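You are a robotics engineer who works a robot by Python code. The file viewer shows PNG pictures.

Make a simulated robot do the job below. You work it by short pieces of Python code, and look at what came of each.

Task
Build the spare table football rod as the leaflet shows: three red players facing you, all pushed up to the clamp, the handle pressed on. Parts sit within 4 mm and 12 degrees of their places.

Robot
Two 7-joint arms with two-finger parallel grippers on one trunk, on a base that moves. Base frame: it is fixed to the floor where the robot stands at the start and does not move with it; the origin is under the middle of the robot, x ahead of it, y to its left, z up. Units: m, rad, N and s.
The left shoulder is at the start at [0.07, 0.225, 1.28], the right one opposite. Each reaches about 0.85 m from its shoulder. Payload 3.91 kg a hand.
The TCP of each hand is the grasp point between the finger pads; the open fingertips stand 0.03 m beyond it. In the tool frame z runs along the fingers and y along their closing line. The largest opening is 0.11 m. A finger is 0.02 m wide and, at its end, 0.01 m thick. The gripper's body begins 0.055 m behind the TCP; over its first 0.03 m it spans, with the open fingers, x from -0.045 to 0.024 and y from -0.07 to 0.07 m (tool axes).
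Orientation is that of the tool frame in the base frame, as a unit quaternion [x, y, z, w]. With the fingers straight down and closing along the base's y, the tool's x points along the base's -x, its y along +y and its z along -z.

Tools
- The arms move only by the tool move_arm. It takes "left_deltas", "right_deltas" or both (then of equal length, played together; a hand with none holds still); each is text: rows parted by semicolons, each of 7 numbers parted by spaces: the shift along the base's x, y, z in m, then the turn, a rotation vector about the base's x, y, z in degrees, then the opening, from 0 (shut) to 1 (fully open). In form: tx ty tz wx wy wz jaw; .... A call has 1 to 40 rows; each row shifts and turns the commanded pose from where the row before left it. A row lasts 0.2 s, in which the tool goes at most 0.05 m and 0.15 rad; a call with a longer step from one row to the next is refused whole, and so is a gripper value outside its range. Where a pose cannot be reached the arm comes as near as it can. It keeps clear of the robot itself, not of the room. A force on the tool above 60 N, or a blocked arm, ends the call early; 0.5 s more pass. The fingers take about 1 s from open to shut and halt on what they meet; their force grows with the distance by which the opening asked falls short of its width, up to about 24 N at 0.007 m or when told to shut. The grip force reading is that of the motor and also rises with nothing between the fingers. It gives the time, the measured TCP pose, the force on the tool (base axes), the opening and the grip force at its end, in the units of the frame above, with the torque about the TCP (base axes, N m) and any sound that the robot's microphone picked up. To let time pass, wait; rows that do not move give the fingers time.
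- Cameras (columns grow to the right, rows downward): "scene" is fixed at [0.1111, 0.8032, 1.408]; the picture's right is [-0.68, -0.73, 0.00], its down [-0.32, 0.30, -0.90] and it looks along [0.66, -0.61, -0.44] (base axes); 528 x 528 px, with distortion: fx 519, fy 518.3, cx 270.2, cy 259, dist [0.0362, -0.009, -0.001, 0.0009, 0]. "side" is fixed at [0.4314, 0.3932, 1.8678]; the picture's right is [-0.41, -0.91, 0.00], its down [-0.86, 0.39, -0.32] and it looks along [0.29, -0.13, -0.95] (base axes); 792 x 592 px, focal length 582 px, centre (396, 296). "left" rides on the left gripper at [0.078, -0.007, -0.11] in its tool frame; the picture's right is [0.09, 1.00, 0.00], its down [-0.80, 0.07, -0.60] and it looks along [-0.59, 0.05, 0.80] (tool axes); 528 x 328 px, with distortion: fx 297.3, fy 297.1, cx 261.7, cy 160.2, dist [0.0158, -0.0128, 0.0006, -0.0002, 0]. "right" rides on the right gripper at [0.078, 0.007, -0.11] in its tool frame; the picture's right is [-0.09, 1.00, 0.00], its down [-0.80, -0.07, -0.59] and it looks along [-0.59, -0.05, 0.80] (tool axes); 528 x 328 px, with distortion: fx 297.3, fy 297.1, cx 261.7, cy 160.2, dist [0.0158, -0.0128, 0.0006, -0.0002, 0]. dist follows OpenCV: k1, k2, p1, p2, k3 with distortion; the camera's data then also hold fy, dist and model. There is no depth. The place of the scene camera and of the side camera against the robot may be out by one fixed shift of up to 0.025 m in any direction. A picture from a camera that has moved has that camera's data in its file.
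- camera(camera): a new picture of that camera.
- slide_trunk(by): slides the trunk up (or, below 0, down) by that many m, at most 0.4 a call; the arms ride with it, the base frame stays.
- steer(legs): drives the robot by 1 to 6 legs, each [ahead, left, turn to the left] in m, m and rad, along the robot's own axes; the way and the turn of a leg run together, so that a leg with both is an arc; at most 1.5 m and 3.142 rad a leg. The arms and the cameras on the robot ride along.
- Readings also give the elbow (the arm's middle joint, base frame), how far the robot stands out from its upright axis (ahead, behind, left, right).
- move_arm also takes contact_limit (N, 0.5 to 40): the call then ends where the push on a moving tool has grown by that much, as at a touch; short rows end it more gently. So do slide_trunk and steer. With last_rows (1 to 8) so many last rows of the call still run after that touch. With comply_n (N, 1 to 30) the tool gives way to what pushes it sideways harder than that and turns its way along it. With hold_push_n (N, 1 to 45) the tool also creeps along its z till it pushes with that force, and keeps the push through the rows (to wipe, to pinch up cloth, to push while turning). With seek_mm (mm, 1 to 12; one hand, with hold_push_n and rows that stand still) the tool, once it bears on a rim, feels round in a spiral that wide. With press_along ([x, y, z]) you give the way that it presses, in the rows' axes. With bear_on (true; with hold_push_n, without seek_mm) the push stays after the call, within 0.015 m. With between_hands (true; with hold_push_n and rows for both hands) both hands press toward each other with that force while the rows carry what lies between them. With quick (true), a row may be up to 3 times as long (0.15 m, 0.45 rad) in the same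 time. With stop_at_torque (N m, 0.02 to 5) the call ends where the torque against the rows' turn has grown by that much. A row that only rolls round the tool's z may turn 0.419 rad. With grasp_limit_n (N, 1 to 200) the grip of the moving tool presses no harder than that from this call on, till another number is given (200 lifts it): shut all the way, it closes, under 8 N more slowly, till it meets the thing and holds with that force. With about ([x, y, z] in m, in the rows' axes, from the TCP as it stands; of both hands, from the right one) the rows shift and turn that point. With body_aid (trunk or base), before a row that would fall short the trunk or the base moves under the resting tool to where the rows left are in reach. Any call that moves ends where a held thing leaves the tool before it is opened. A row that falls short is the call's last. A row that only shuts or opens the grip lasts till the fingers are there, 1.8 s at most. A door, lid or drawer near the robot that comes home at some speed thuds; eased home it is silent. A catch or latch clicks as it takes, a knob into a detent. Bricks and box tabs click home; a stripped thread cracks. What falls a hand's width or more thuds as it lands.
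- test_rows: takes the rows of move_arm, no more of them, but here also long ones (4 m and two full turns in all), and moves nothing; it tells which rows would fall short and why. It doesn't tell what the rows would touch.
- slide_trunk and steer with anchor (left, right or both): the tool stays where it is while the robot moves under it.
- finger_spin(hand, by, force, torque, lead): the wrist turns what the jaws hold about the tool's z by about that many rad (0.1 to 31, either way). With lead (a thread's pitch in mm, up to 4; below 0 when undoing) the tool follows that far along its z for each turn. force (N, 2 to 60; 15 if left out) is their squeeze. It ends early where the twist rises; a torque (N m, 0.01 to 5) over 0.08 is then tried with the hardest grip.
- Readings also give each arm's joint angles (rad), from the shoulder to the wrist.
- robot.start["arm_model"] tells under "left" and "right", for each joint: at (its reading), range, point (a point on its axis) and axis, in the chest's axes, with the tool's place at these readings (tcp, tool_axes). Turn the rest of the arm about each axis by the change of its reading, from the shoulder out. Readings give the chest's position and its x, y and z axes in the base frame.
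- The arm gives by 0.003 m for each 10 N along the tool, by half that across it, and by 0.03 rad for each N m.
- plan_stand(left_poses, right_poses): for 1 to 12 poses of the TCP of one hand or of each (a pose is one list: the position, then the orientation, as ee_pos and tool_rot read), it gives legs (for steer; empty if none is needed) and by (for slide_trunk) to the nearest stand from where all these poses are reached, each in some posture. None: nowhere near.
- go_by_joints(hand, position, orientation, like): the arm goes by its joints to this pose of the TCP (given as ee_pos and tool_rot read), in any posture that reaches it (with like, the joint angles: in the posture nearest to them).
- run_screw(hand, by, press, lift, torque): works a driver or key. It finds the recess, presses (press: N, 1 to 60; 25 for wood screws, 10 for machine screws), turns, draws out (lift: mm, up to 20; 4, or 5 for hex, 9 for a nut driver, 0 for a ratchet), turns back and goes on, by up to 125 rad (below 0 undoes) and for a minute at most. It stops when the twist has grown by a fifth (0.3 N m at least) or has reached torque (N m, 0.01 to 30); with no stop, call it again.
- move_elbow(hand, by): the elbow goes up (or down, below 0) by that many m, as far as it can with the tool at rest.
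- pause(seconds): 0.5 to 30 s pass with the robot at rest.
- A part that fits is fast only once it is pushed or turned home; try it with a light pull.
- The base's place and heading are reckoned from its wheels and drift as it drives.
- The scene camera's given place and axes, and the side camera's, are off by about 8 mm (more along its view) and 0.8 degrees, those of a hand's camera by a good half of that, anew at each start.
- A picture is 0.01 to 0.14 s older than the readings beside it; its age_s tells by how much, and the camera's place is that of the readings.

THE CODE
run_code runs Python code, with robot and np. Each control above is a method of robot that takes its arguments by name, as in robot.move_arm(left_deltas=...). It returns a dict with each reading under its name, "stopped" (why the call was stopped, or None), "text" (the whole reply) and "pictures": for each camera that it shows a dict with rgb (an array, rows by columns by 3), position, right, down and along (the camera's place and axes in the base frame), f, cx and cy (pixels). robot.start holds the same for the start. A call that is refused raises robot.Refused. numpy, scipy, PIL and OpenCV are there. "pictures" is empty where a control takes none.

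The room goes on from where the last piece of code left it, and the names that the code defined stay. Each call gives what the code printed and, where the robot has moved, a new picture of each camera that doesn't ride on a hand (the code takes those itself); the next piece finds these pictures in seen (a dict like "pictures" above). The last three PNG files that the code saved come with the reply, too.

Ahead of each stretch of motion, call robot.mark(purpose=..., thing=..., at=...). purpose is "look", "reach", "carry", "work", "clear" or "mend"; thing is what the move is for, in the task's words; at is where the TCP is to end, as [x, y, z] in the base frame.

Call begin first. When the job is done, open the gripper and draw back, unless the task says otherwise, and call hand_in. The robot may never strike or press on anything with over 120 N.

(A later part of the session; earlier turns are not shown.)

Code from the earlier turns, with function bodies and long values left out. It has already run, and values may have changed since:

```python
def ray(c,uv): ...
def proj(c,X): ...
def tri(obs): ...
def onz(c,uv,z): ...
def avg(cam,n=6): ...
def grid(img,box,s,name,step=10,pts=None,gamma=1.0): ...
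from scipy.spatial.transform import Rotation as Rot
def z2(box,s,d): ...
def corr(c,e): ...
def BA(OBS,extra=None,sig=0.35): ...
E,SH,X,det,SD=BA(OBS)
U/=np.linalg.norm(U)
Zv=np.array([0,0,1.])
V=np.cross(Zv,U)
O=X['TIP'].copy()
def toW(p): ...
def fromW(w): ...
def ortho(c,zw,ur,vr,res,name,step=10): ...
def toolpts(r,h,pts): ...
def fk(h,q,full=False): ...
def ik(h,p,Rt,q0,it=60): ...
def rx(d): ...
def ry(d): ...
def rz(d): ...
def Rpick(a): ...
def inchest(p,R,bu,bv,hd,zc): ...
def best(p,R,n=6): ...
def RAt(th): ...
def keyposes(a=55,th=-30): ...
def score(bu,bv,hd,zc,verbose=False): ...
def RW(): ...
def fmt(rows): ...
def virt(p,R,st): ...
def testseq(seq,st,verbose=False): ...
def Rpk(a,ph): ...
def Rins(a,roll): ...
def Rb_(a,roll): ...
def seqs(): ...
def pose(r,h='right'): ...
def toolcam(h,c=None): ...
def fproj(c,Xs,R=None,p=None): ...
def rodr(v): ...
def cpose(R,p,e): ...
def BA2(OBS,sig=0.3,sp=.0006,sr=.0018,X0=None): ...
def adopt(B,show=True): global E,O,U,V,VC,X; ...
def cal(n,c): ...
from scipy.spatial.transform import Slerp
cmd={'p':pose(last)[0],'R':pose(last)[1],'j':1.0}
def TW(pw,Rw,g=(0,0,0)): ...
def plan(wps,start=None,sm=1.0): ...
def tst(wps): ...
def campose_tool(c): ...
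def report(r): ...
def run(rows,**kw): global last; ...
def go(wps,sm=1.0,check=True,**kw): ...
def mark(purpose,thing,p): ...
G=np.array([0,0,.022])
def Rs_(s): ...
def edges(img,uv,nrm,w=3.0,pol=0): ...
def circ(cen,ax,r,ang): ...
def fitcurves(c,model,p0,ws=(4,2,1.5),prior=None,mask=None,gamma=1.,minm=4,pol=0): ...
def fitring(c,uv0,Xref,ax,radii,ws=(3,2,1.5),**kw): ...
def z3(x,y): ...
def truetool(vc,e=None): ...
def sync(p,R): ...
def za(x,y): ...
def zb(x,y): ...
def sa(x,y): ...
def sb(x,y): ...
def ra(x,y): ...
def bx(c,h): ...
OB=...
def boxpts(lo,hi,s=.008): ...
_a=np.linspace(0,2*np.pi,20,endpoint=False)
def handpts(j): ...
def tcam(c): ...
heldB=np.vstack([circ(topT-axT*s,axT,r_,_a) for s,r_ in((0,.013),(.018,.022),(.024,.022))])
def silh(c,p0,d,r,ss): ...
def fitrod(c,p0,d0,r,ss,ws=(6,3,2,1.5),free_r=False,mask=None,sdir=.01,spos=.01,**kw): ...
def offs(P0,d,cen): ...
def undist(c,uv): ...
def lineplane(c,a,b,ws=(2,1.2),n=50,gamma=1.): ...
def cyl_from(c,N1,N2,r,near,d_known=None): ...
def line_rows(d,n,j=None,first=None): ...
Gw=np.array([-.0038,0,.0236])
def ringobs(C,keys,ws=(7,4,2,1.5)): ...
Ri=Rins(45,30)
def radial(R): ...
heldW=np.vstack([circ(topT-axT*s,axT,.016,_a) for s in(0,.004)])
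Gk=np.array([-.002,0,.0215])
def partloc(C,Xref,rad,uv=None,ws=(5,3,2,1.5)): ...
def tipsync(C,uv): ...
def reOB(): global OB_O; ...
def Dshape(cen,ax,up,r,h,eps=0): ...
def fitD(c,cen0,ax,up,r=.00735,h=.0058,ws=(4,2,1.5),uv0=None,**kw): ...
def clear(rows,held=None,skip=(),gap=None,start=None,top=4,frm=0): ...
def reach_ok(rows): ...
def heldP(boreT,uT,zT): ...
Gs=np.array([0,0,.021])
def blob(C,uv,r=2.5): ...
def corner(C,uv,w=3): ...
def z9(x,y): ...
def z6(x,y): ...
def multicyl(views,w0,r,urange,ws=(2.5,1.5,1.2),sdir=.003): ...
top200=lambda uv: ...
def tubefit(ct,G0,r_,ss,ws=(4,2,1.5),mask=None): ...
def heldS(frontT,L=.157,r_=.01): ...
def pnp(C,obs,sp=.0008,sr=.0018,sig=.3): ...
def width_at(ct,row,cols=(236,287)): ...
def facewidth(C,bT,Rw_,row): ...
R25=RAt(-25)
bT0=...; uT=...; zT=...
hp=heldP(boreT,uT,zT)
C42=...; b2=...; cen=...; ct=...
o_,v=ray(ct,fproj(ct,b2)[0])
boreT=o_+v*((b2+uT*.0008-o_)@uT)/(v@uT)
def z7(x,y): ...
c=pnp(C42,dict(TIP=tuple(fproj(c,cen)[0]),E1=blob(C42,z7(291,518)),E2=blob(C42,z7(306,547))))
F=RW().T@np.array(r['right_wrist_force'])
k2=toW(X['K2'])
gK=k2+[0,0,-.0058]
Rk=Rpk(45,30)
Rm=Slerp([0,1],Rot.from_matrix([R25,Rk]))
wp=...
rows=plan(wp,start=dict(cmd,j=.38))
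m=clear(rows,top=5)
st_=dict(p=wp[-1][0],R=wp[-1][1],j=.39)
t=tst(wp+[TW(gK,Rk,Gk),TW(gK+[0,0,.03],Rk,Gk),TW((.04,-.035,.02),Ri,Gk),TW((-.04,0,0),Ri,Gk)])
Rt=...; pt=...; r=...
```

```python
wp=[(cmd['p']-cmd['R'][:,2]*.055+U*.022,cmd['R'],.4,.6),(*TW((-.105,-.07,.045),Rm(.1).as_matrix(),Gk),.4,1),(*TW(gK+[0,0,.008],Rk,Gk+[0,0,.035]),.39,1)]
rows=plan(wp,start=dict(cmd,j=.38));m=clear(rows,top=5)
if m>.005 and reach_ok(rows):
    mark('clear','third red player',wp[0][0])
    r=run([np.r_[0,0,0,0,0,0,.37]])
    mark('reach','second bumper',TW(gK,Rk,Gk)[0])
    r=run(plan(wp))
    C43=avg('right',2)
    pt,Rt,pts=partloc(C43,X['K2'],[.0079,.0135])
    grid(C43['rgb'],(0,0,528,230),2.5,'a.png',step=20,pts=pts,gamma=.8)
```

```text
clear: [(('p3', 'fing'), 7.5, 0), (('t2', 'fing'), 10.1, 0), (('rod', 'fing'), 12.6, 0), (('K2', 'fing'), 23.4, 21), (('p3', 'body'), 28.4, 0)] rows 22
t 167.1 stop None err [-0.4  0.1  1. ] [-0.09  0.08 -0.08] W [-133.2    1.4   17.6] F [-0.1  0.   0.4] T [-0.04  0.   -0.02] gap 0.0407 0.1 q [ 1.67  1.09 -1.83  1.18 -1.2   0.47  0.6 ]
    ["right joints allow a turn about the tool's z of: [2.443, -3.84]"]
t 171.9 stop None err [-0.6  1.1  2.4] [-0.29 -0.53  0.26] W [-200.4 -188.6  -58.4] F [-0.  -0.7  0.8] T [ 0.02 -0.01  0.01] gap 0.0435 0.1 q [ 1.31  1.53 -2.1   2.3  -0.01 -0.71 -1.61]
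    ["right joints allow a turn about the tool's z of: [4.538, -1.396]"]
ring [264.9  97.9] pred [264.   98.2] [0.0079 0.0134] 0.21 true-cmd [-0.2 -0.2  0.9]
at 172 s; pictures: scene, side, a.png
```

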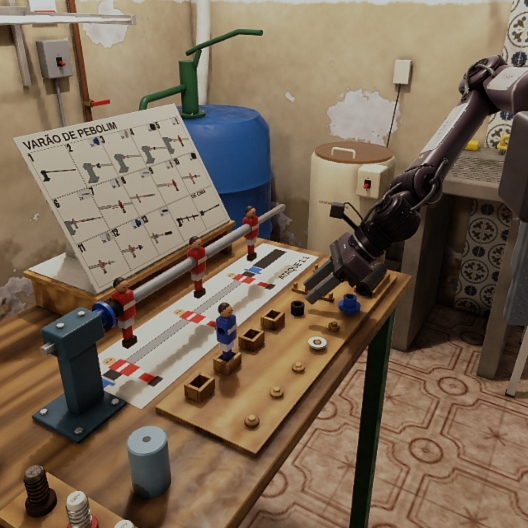

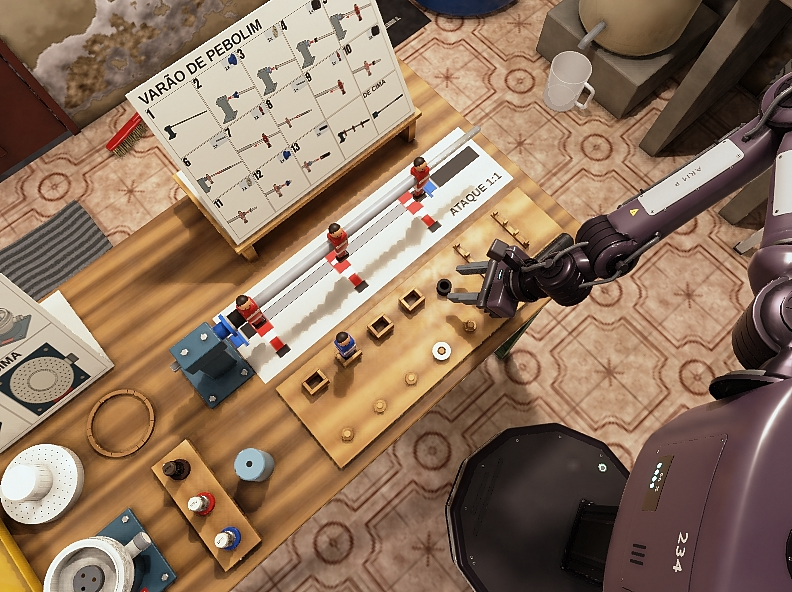

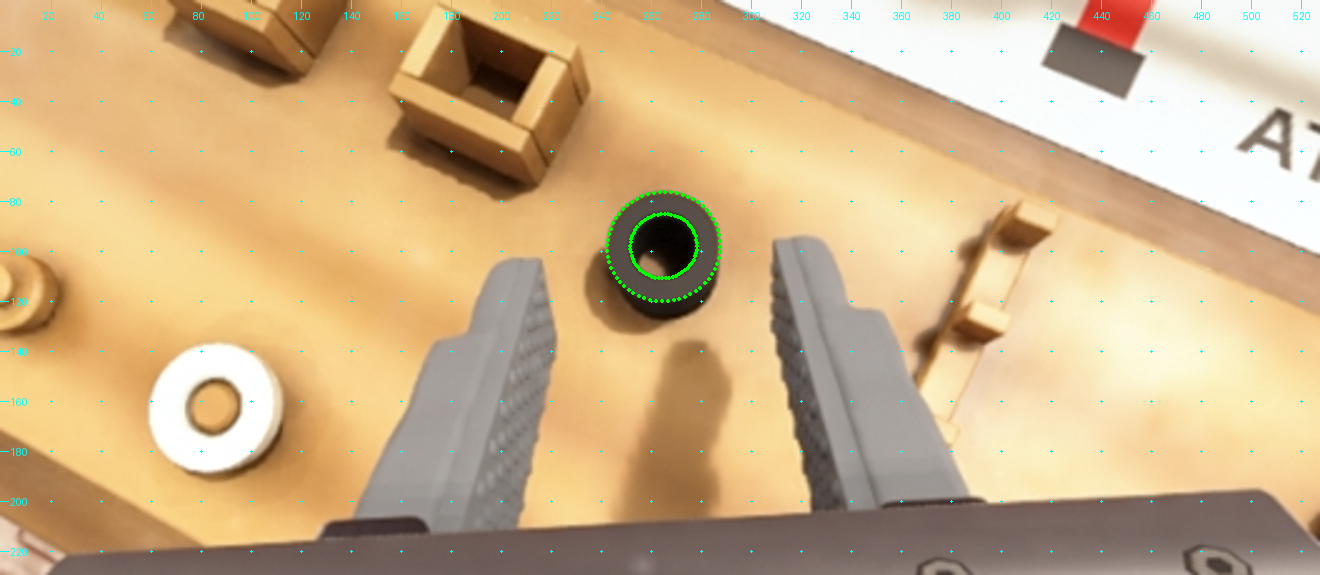

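```python
sync(pt,Rt);OB.pop('K2')
r=go([(*TW(gK+[0,0,.0005],Rk,Gk),.36,.35)],sm=.6)
r=run([np.r_[0,0,0,0,0,0,0]])
C44=avg('right',2);ct=tcam(C44);axT=Rk.T@Zv
topT=Gk+axT*.0053
u_,rr,err,pts,cen=fitring(ct,fproj(ct,topT)[0],topT,axT,[.0078,.0135],ws=(4,2,1.5));print(u_,rr,err,cen,topT);topT=cen
heldK=np.vstack([circ(topT-axT*s,axT,.0135,_a) for s in(0,.01,.02)])
wp=[(cmd['p']+[0,0,.03],cmd['R'],0,.4),(*TW(np.array([.04,0,0])+radial(Ri)*.04,Ri,topT),0,1),(*TW(np.array([.032,0,0])+radial(Ri)*.0065,Ri,topT),0,.45)]
rows=plan(wp);m=clear(rows,heldK,gap=.026,top=5,frm=3)
if 0.023<r['right_finger_gap']<.029 and m>.008 and err<.5 and reach_ok(rows):
    mark('carry','second bumper',TW((-.035,0,0),Ri,topT)[0])
    r=run(rows)
    C45=avg('right',3);c=cal('right',C45)
    grid(C45['rgb'],(225,90,305,170),11,'b.png',step=10,gamma=.7,pts=fproj(c,Dshape(O,U,Zv,.0047,.0032)[::2]));print(fproj(c,O))
```

```text
t 173.3 stop None err [-0.5 -0.5  1.8] [ 0.28  0.12 -0.3 ] W [-212.7 -168.8  -91.2] F [-0.   0.3 -0.5] T [-0.01  0.02 -0.02] gap 0.0397 0.2 q [ 1.26  1.38 -2.11  2.17  0.09 -0.7  -1.59]
    ["right joints allow a turn about the tool's z of: [4.538, -1.396]"]
t 174.1 stop None err [-0.5 -0.2  2.2] [ 0.27  0.16 -0.4 ] W [-212.6 -168.5  -90.8] F [ 0.1 -0.1  0.7] T [-0.03  0.02  0.02] gap 0.0254 24.4 q [ 1.26  1.39 -2.11  2.17  0.09 -0.7  -1.59]
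    ["right joints allow a turn about the tool's z of: [4.538, -1.396]"]
(np.float64(263.42141741035437), np.float64(125.64430241838771)) [0.0074 0.0133] 0.24146880589838943 [0.0017 0.0002 0.0177] [ 0.0017 -0.      0.0178]
clear: [(('rod', 'held'), 12.0, 18), (('rod', 'fing'), 15.8, 18), (('cr', 'fing'), 26.2, 4), (('cr', 'held'), 28.8, 5), (('tray', 'held'), 35.2, 3)] rows 19
t 178.5 stop None err [ 0.1  1.4 -0.5] [-0.07 -0.01 -0.26] W [ 43.4 -16.1   9.8] F [ 1.1 -0.2  0. ] T [ 0.04 -0.03  0.03] gap 0.0254 23.9 q [ 1.67  1.77 -2.27  1.45  0.17  0.68  0.15]
    ["right joints allow a turn about the tool's z of: [3.665, -3.316]"]
[[266.0126 131.2763]]
at 179 s; pictures: scene, side, b.png
```

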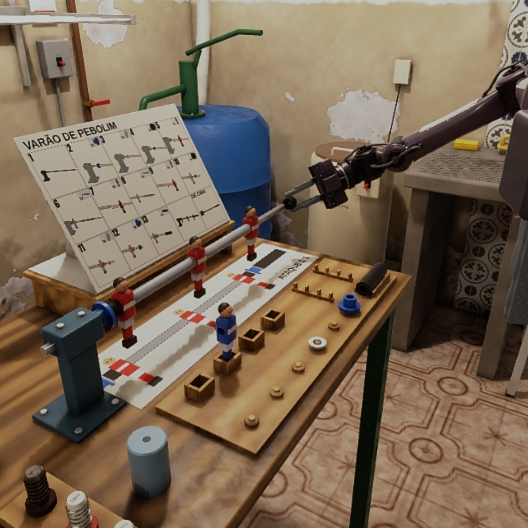

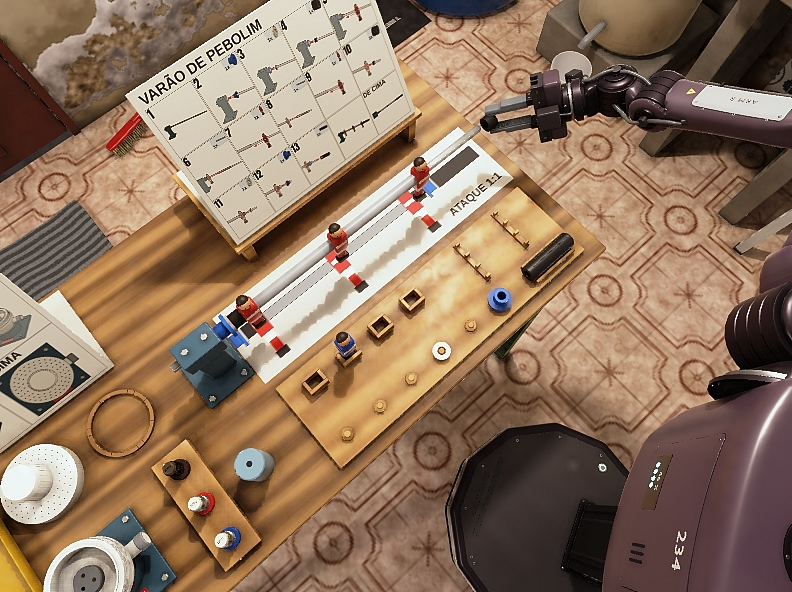

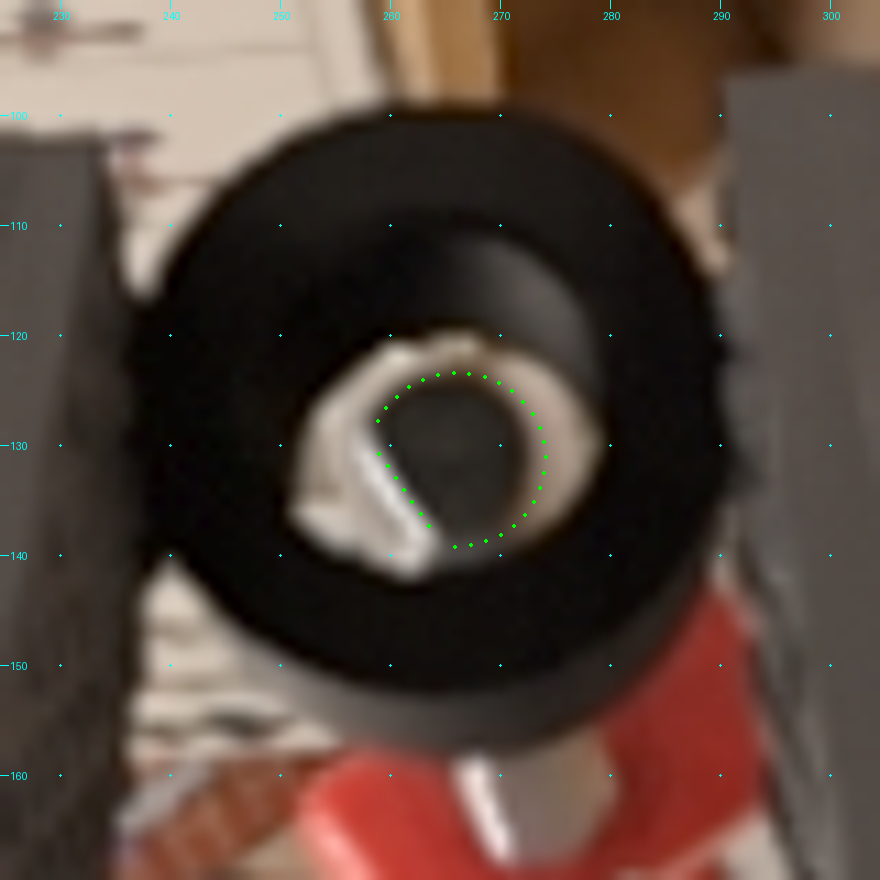

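```python
pt,Rt=tipsync(C45,(265.0,131.2));sync(pt,Rt)
rows=plan([(*TW((.025,0,0),Ri,topT),0,.12),(*TW((-.040,0,0),Ri,topT),0,.12)],sm=.3)
r=run(rows,contact_limit=10)
if not r['stopped']:
    OB['k2']=bx((-50,0,0),(10,13.5,13.5))
    w2=toW(X['W2']);Rw=Rpk(45,35)
    wp=[(cmd['p']-cmd['R'][:,2]*.04,cmd['R'],.42,.6),(*TW((-.03,-.1,.025),Slerp([0,1],Rot.from_matrix([Ri,Rw]))(.2).as_matrix(),Gw),.45,1),(*TW(w2+[0,0,.008],Rw,Gw+[0,0,.035]),.46,1)]
    rows=plan(wp,start=dict(cmd,j=.38));m=clear(rows,top=5,skip=['k2'])
    st_=dict(p=wp[-1][0],R=wp[-1][1],j=.46);clear(plan([(*TW(w2+[0,0,-.002],Rw,Gw),.43,.4)],start=st_),start=st_,top=4,skip=['W2'])
    t=tst(wp+[TW(w2,Rw,Gw),TW(w2+[0,0,.03],Rw,Gw),TW((.03,-.035,.02),Ri,Gw),TW((-.04,0,0),Ri,Gw)]);print(t)
    if m>.005 and reach_ok(rows) and 'every' in t:
        mark('clear','second bumper',wp[0][0])
        r=run([np.r_[0,0,0,0,0,0,.37]])
        mark('reach','second washer',TW(w2+[0,0,-.002],Rw,Gw)[0])
        r=run(plan(wp))
        C46=avg('right',2)
        pt,Rt,pts=partloc(C46,X['W2'],[.0162])
        grid(C46['rgb'],(0,0,528,230),2.5,'a.png',step=20,pts=pts,gamma=.8)
```

```text
tip seen-pred [0.  0.4 0.5] true-cmd [ 0.2  0.6 -1.4] [-0.05 -0.01 -0.22]
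t 182.0 stop None err [-1.   0.3  1.1] [-0.13  0.01 -0.35] W [-29.7 -11.5   8.2] F [ 0.4 -0.2  0.5] T [-0.01 -0.01  0.  ] gap 0.0254 24.3 q [ 1.6   1.7  -2.23  1.58  0.21  0.49  0.17]
    ["right joints allow a turn about the tool's z of: [2.967, -3.142]"]
clear: [(('rod', 'fing'), 11.5, 0), (('B2', 'fing'), 25.8, 12), (('g2', 'fing'), 28.6, 15), (('W2', 'fing'), 31.0, 16), (('tray', 'fing'), 37.6, 16)] rows 17
clear: [(('tray', 'fing'), 2.8, 4), (('table', 'fing'), 11.1, 4), (('g2', 'fing'), 21.2, 4), (('g1', 'fing'), 26.1, 4)] rows 5
every row is in reach
t 182.8 stop None err [-0.9  0.3  0.9] [-0.07 -0.01 -0.26] W [-29.6 -11.6   8. ] F [ 0.1 -0.1 -0.1] T [ 0.04  0.02 -0.01] gap 0.0404 0.1 q [ 1.6   1.7  -2.23  1.58  0.21  0.49  0.17]
    ["right joints allow a turn about the tool's z of: [2.967, -3.142]"]
t 187.3 stop None err [-1.4  1.7  3.3] [-0.27 -0.08 -0.03] W [-283.2 -270.2  -56.7] F [-0.4 -0.7 -0.5] T [ 0.01 -0.    0.01] gap 0.0496 0.2 q [ 1.09  1.23 -2.07  2.39  0.34 -1.01 -1.84]
    ["right joints allow a turn about the tool's z of: [5.061, -1.396]"]
ring [266.2 106.1] pred [265.6 103.9] [0.0161] 0.07 true-cmd [-1.7  1.1  1.5]
at 187 s; pictures: scene, side, a.png
```

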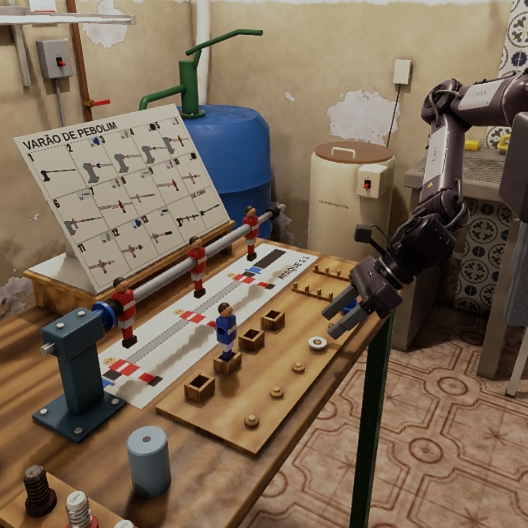

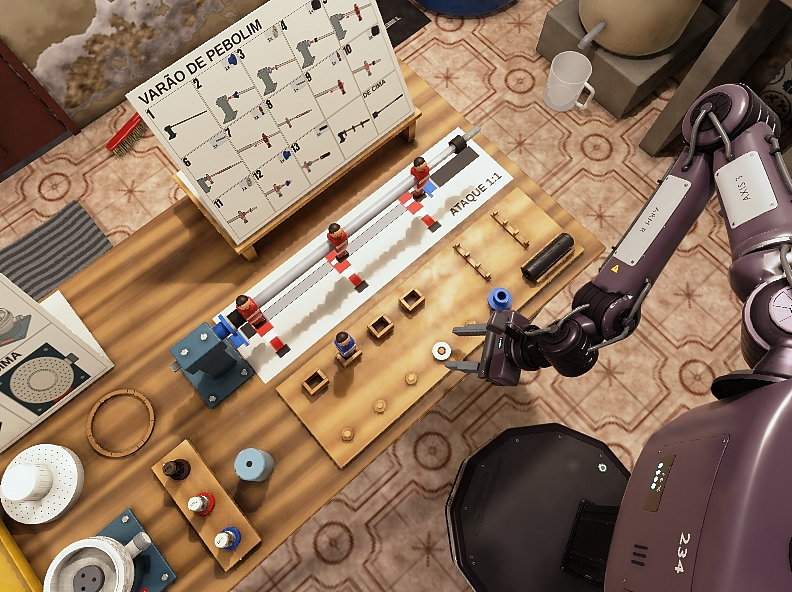

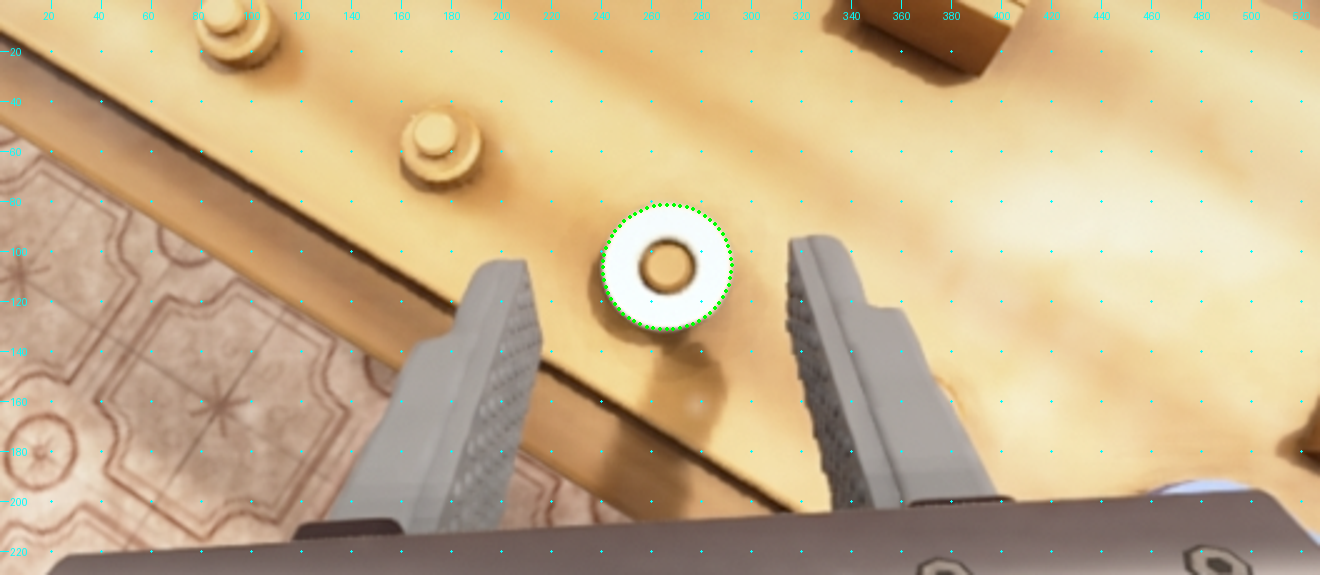

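```python
import inspect
print(cmd['p'],cmd['j']); print(pt, toW(pt)*1000, toW(cmd['p'])*1000)
print(w2*1000, Gw, Gk, Gs, G)
print(OB.keys())
print({k:np.round(toW(v)*1000,1) for k,v in X.items()})
C=cal('right',avg('right',4))
grid(C['rgb'],(0,0,528,328),2,'cur.png',step=40)
```

```text
[0.5873 0.2051 0.9239] 0.45999999999999996
[0.5879 0.2071 0.9254] [-283.415  -270.7529  -58.5598] [-281.7255 -271.8931  -60.026 ]
[-303.9512 -240.1514 -112.1495] [-0.0038  0.      0.0236] [-0.002   0.      0.0215] [0.    0.    0.021] [0.    0.    0.022]
dict_keys(['table', 'tray', 'rod', 'clamp', 'leaf', 'cyl', 'PB', 'W2', 'B2', 'H', 's1', 'sB', 's3', 's4', 'g0', 'g1', 'g2', 'st', 'p1', 'cr', 't1', 'p2', 't2', 'p3', 'k2'])
{'B1': array([-447.7, -241. ,  -92.1]), 'B2': array([-159.9, -240.1,  -92. ]), 'BFL': array([-656.9,  -37.1, -123.4]), 'BFR': array([-587. ,  -36.9, -123.4]), 'CL': array([-627.3,    0.5,   23.1]), 'CR': array([-591. ,    0.6,   23.1]), 'CY': array([-664.6, -180.4,  -60.2]), 'E1': array([-138.3,   55.3, -132.9]), 'E2': array([-146.4,   55.3, -132.9]), 'F1': array([-130.9,  -56. , -133. ]), 'F2': array([-153.9,  -56.1, -132.8]), 'G1': array([-375.6, -240.5, -113.3]), 'G2': array([-231.7, -240.3, -113.3]), 'K1': array([-401.9, -184.2, -104.4]), 'K2': array([-219.1, -156.4, -104.4]), 'PBR': array([  47.2,   84.9, -132.9]), 'PFL': array([-573.2,  -75.8, -132.9]), 'PFR': array([  46.8,  -75.5, -132.9]), 'STUB': array([-659.2,    0. ,    0.6]), 'TBL': array([-564.6,  -96.5, -125.2]), 'TC': array([  70.8, -299. , -132.9]), 'TFL': array([-563.6, -274.5, -125.3]), 'TFR': array([  34.4, -274.1, -125.3]), 'TIP': array([0., 0., 0.]), 'W1': array([-519.4, -240.6, -112.3]), 'W2': array([-304. , -240.2, -112.1])}
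at 187 s; pictures: cur.png
```

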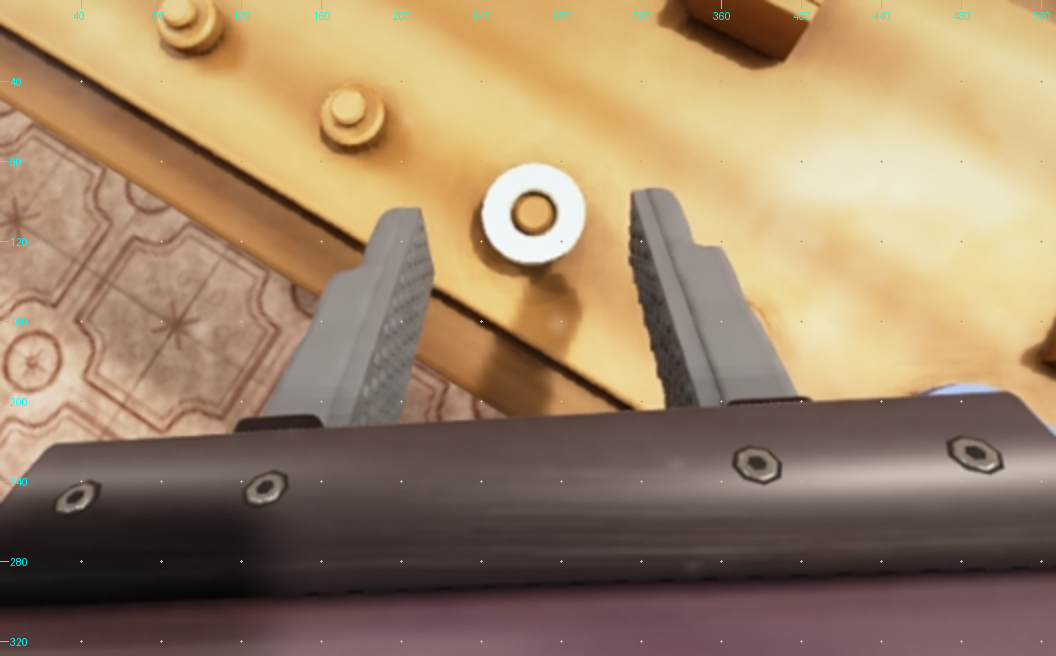

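```python
print(Rw, RW().T@Rw)
pt2,Rt2=partloc(C,X['W2'],[.016])
print(toW(pt2)*1000,toW(pt)*1000, toW(cmd['p'])*1000)
pg,Rg=TW(w2+[0,0,-.002],Rw,Gw)
print(toW(pg)*1000)
from scipy.spatial.transform import Rotation as Rot
print(np.degrees(Rot.from_matrix(Rt@cmd['R'].T).as_rotvec()), np.degrees(Rot.from_matrix(Rt@Rg.T).as_rotvec()))
print(Zv, Ri, radial(Ri))
print(OB['k2'],OB['W2'],OB['B2'],OB['H'])
```

```text
[[-0.4056  0.8192 -0.4056]
 [ 0.5792  0.5736  0.5792]
 [ 0.7071 -0.     -0.7071]] [[-0.672  -0.3112 -0.672 ]
 [-0.2201  0.9503 -0.2201]
 [ 0.7071 -0.     -0.7071]]
ring [266.2 106.1] pred [268.   96.9] [0.0153] 0.06 true-cmd [-3.2  3.8 -6.5]
Traceback (most recent call last):
  File "code87", line 2, in <module>
    pt2,Rt2=partloc(C,X['W2'],[.016])
    ^^^^^^^
ValueError: too many values to unpack (expected 2)
at 187 s; pictures: none, as the robot has not moved
```

```python
o=partloc(C,X['W2'],[.016]); print(len(o)); print(o)
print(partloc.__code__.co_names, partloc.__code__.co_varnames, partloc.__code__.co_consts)
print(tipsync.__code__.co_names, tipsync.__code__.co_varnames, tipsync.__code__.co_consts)
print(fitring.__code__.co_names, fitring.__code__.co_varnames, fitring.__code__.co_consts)
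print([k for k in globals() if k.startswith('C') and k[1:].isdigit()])
```

```text
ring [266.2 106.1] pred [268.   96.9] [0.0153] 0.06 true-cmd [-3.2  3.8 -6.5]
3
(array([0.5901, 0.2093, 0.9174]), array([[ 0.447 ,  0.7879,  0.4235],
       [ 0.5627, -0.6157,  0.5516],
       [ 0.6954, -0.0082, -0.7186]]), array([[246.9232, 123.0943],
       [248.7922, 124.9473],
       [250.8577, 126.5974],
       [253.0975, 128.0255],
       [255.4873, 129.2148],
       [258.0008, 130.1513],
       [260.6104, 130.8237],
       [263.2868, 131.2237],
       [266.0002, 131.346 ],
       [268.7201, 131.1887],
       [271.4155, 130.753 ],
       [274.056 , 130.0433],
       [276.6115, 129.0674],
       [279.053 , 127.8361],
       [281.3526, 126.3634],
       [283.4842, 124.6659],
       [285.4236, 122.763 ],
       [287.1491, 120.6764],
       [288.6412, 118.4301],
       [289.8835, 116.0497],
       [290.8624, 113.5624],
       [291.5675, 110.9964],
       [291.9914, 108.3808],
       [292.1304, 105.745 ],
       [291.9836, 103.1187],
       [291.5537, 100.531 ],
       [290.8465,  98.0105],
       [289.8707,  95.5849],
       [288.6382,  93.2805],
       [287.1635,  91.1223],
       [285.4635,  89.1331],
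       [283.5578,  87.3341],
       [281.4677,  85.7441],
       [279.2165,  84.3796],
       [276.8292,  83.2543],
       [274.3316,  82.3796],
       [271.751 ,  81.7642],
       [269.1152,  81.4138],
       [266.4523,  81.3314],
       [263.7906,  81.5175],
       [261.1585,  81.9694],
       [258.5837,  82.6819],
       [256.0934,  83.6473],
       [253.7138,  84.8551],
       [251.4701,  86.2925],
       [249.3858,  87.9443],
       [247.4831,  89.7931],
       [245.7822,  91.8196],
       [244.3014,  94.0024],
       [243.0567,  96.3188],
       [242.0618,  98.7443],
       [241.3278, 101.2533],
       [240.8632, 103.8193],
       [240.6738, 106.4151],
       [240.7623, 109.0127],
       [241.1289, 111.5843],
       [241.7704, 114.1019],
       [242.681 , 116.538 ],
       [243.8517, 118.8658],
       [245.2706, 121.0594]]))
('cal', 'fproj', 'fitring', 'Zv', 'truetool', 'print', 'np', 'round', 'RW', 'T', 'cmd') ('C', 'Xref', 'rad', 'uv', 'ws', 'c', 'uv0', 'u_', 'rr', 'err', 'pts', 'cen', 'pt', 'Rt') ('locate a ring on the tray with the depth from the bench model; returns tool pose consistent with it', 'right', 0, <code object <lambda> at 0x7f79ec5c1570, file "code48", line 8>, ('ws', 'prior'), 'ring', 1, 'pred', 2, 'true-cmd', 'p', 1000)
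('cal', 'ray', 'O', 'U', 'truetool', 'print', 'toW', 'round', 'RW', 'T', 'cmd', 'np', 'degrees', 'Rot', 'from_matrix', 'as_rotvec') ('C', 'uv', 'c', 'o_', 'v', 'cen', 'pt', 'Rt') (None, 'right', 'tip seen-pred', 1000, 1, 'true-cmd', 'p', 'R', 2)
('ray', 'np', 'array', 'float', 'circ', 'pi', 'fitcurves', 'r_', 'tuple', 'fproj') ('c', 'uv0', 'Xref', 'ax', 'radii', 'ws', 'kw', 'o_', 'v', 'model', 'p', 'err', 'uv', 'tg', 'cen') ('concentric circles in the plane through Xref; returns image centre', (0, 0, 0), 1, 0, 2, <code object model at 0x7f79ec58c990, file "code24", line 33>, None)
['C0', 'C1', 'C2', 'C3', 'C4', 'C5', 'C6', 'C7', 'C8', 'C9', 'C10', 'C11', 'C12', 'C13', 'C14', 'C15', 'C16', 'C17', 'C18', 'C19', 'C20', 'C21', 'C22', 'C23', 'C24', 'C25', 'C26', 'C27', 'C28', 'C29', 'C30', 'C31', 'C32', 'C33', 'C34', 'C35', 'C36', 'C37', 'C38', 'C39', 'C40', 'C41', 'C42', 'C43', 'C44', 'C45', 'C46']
at 187 s; pictures: none, as the robot has not moved
```

```python
C47=avg('right',4)
o=partloc(C47,X['W2'],[.016]); print(toW(o[0])*1000, toW(pt)*1000)
o2=partloc(C46,X['W2'],[.016]); print(toW(o2[0])*1000)
from scipy.spatial.transform import Rotation as Rot
pg,Rg=TW(w2+[0,0,-.002],Rw,Gw)
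print(toW(pg)*1000)
print(np.degrees(Rot.from_matrix(Rt@cmd['R'].T).as_rotvec()), np.degrees(Rot.from_matrix(Rt@Rg.T).as_rotvec()))
print(Zv, Ri, radial(Ri))
print(OB['k2'],OB['W2'],OB['B2'],OB['H'])
```

```text
ring [266.3 106. ] pred [265.6 103.9] [0.0161] 0.07 true-cmd [-1.7  1.1  1.5]
[-283.419  -270.7792  -58.5598] [-283.415  -270.7529  -58.5598]
ring [266.2 106.1] pred [265.6 103.9] [0.016] 0.08 true-cmd [-1.7  1.1  1.5]
[-283.4135 -270.7549  -58.5598]
[-295.9207 -251.6202  -94.7748]
[-0.3489  0.3038 -0.2292] [-0.3489  0.3038 -0.2292]
[0. 0. 1.] [[ 0.7071  0.     -0.7071]
 [ 0.6124 -0.5     0.6124]
 [-0.3536 -0.866  -0.3536]] [ 0.    -0.866  0.5  ]
(array([-0.05,  0.  ,  0.  ]), array([0.01  , 0.0135, 0.0135])) (array([-0.3038, -0.2403, -0.1192]), array([0.016, 0.016, 0.006])) (array([-0.1598, -0.2403, -0.1092]), array([0.022, 0.022, 0.016])) (array([-0.035 , -0.2424, -0.107 ]), array([0.055, 0.017, 0.017]))
at 187 s; pictures: none, as the robot has not moved
```

```python
sync(pt,Rt)
pg,Rg=TW(w2+[0,0,-.002],Rw,Gw)
mark('reach','second washer',pg)
r=go([(pg,Rg,.43,.35)],sm=.6)
if r['stopped'] is None:
    r=run([np.r_[0,0,0,0,0,0,0]])
C48=avg('right',5)
ct=tcam(C48)
axT=Rw.T@Zv
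o=fitring(ct,fproj(ct,Gw+.002*axT)[0],Gw+.002*axT,axT,[.016])
print(o[0],o[1],o[2],o[4]*1000,(Gw+.002*axT)*1000)
grid(C48['rgb'],(170,60,370,220),5,'w2.png',step=10,pts=o[3])
```

```text
t 188.7 stop None err [1.9 0.3 0.5] [0.35 0.23 0.09] W [-294.1 -251.4  -94.2] F [-0.1  0.9 -0.3] T [-0.04  0.    0.01] gap 0.0476 0.1 q [ 1.05  1.13 -2.07  2.24  0.38 -0.95 -1.82]
    ["right joints allow a turn about the tool's z of: [6.283, -1.396]"]
t 189.8 stop None err [0.8 0.2 0.3] [0.22 0.11 0.03] W [-295.1 -251.5  -94.4] F [-0.2  0.1  0. ] T [ 0.04 -0.01  0.02] gap 0.031 23.7 q [ 1.05  1.13 -2.06  2.24  0.36 -0.95 -1.81]
    ["right joints allow a turn about the tool's z of: [6.283, -1.396]"]
(np.float64(263.86738650943096), np.float64(125.47180598078049)) [0.0162] 0.1551172760920758 [-1.3526  0.0887 23.219 ] [-2.3858 -0.     22.1858]
at 190 s; pictures: scene, side, w2.png
```

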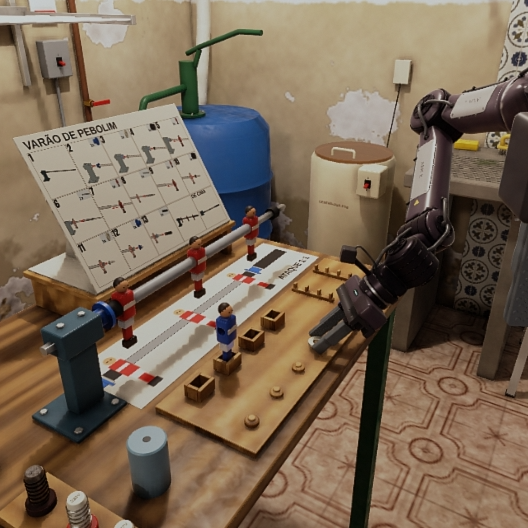

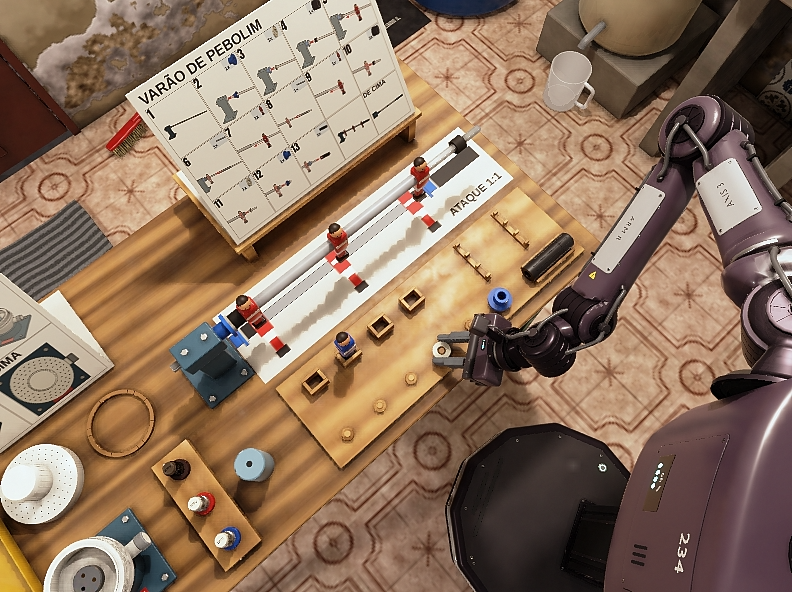

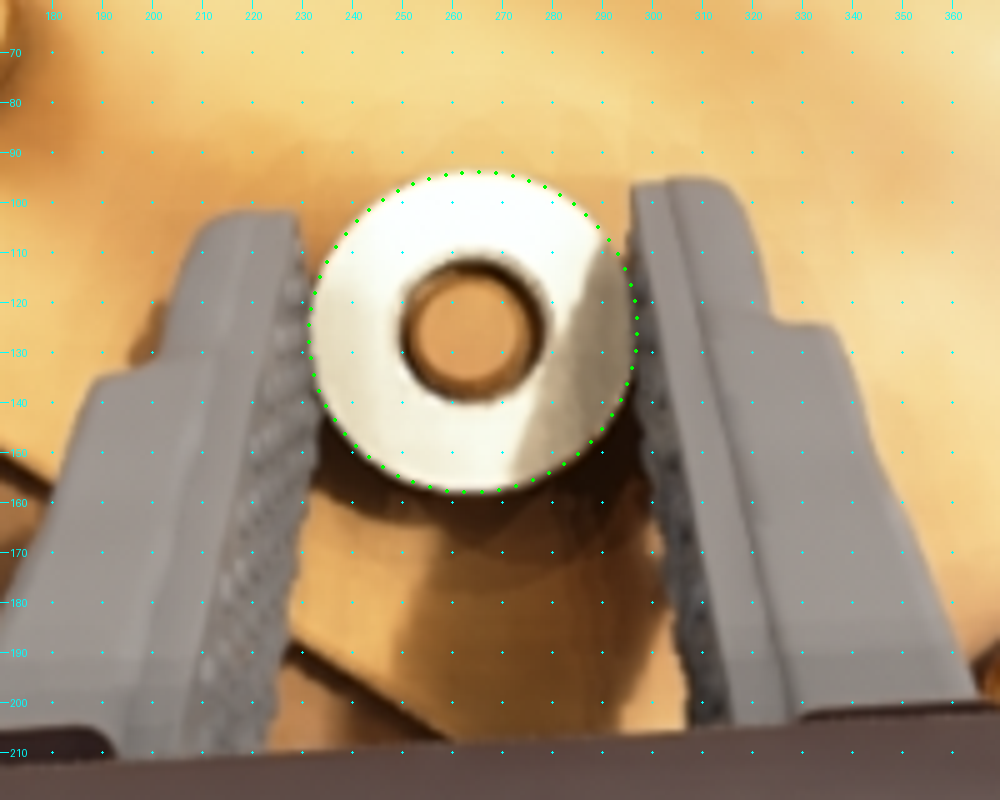

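```python
topT=o[4].copy()
OB.pop('W2')
Ri=Rins(45,30)
print(Ri@axT)
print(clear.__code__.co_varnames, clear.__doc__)
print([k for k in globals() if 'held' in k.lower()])
rad=radial(Ri)
p_now=toW(cmd['p'])
top_now=p_now+Rw@topT
wps=[(*TW(top_now+[0,0,.028],Rw,topT),0,.5),
     (*TW(np.array([.04,0,0])+rad*.04,Ri,topT),0,1),
     (*TW(np.array([.013,0,0])+rad*.003,Ri,topT),0,.5)]
rows=plan(wps,sm=1.0); print(len(rows))
print(reach_ok(rows))
```

```text
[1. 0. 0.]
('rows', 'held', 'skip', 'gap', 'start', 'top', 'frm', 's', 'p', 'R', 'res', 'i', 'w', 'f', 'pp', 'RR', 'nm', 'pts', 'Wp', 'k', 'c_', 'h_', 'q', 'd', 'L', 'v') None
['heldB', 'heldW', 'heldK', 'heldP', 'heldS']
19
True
at 190 s; pictures: scene, side
```

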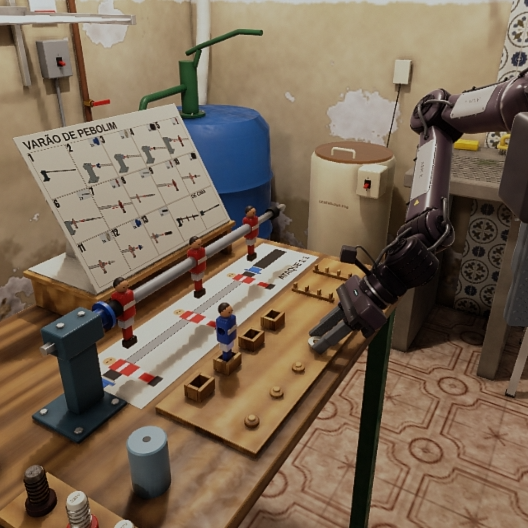

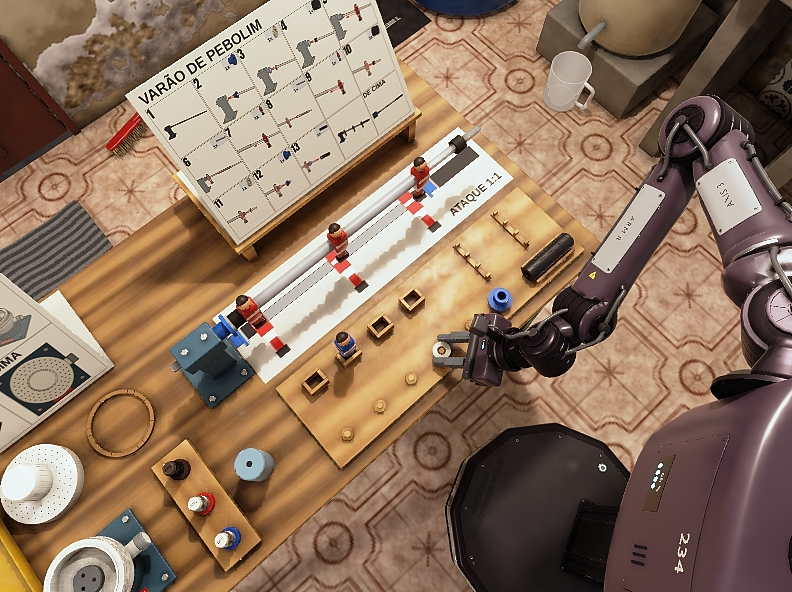

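```python
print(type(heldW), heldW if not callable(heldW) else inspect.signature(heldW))
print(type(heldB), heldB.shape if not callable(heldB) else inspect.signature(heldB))
hW=heldW(topT) if callable(heldW) else heldW
print(clear(rows,held=hW,gap=.031,frm=2))
```

```text
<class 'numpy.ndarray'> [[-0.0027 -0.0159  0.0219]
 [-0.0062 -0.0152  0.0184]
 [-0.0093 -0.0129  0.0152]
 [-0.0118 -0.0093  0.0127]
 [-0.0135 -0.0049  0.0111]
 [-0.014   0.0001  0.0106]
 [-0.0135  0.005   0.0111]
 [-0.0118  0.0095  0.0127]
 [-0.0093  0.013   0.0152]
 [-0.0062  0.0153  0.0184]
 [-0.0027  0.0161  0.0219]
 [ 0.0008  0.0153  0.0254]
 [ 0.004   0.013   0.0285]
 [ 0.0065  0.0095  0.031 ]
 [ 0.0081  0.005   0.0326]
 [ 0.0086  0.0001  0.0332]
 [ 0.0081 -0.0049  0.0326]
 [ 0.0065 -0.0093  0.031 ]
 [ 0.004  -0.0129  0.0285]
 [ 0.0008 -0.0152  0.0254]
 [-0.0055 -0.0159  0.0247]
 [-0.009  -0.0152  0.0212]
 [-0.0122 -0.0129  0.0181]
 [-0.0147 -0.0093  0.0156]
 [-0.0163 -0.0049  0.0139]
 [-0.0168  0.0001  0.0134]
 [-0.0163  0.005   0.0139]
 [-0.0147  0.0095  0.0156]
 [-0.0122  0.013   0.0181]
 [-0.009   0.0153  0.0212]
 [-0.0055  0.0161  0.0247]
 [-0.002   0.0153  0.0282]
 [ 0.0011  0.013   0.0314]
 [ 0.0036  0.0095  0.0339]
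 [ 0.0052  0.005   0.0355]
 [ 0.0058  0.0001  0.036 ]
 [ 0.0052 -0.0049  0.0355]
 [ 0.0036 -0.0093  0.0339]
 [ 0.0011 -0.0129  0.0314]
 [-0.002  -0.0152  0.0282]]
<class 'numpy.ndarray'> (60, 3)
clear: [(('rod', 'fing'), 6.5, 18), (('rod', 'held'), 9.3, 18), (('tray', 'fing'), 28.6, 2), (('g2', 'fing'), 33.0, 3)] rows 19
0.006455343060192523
at 190 s; pictures: none, as the robot has not moved
```

```python
mark('carry','second washer',TW(np.array([-.032,0,0]),Ri,topT)[0])
r=run(rows)
C49=avg('right',5)
ct=tcam(C49)
o=fitring(ct,fproj(ct,topT)[0],topT,axT,[.016])
print(o[0],o[1],o[2],o[4]*1000,topT*1000)
c=cal('right',C49)
print(fproj(c,O))
grid(C49['rgb'],(200,70,330,190),8,'w2.png',step=5,pts=np.vstack([o[3],fproj(c,O)]))
```

```text
t 194.8 stop None err [ 0.  -1.1 -0.6] [ 0.03 -0.29 -0.69] W [ 30.4 -17.    8.8] F [0.4 0.8 0.6] T [0.04 0.03 0.03] gap 0.031 23.8 q [ 1.52  1.72 -2.22  1.46  0.32  0.62  0.22]
    ["right joints allow a turn about the tool's z of: [3.665, -3.316]"]
(np.float64(264.19645664487877), np.float64(125.48600764593121)) [0.0163] 0.45746087823156406 [-1.3664  0.2503 23.2052] [-1.3526  0.0887 23.219 ]
[[262.3492 126.0936]]
at 195 s; pictures: scene, side, w2.png
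```

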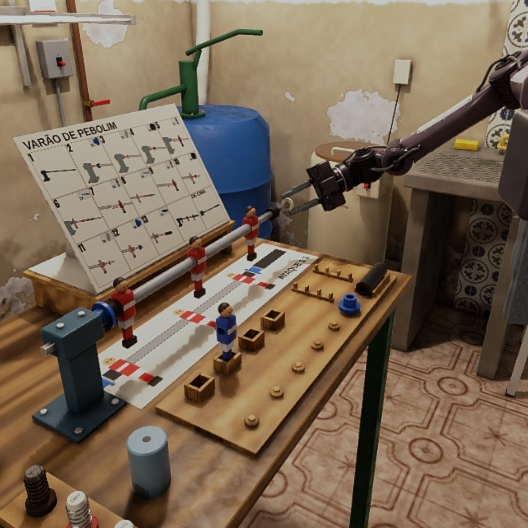

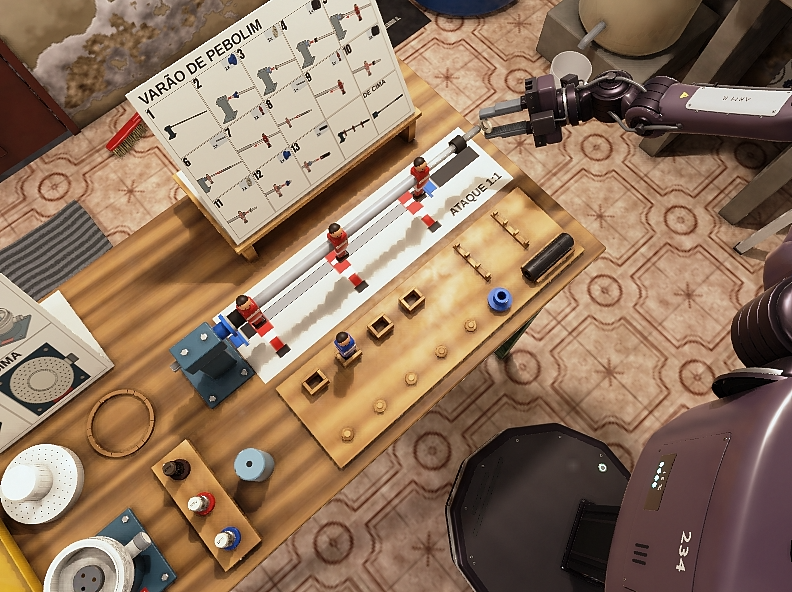

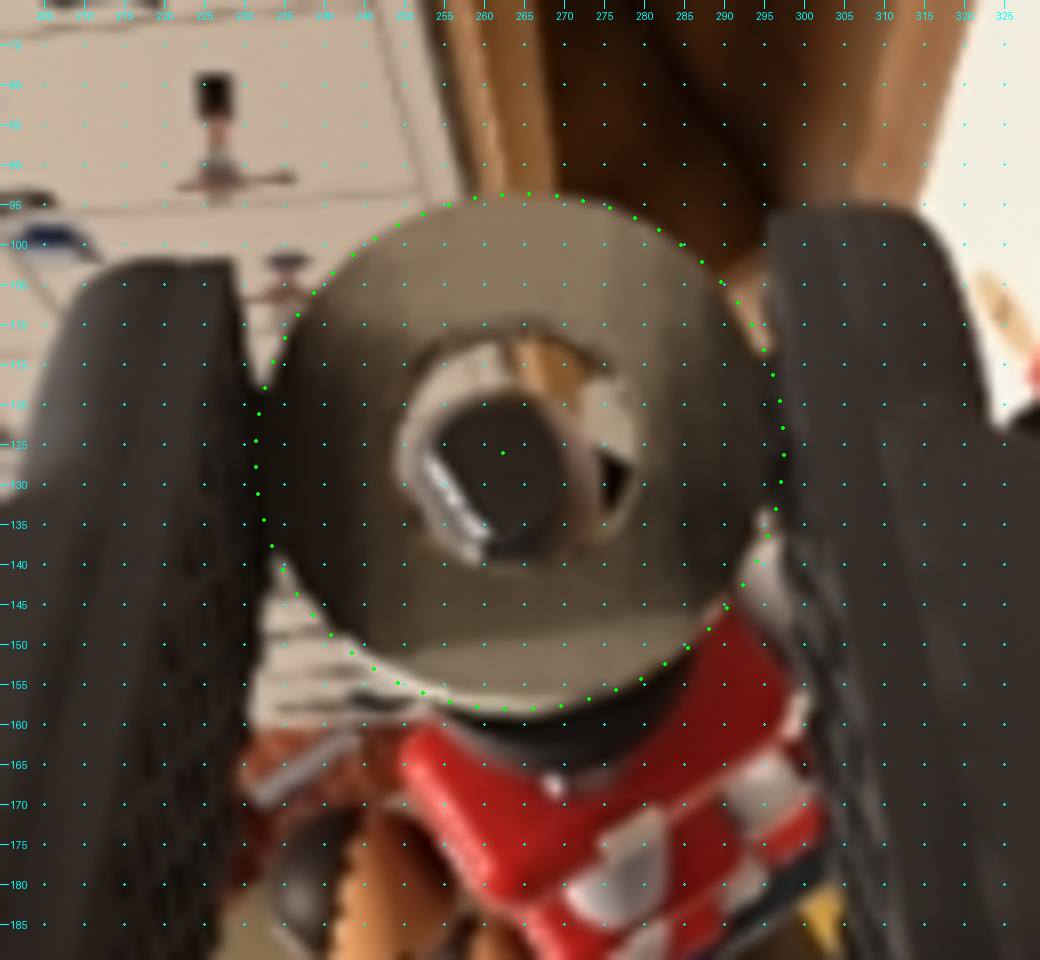

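```python
c=cal('right',C49)
Uw=RW()[:,0]
try:
    o=fitD(c,O,Uw,Zv,r=.0047,h=.0038,ws=(2.5,1.5,1.2),uv0=(261.9,127.3))
    print([x for x in o if np.size(x)<5])
    pts_=[x for x in o if np.size(x)>20][0]
except Exception as e:
    print(e); pts_=None
grid(C49['rgb'],(240,103,288,150),20,'w2.png',step=5,pts=pts_,gamma=.6)
```

```text
[array([0.9288, 0.0143, 0.985 ]), array([0.0051, 0.0028]), np.float64(0.20558429954881824)]
at 195 s; pictures: w2.png
```

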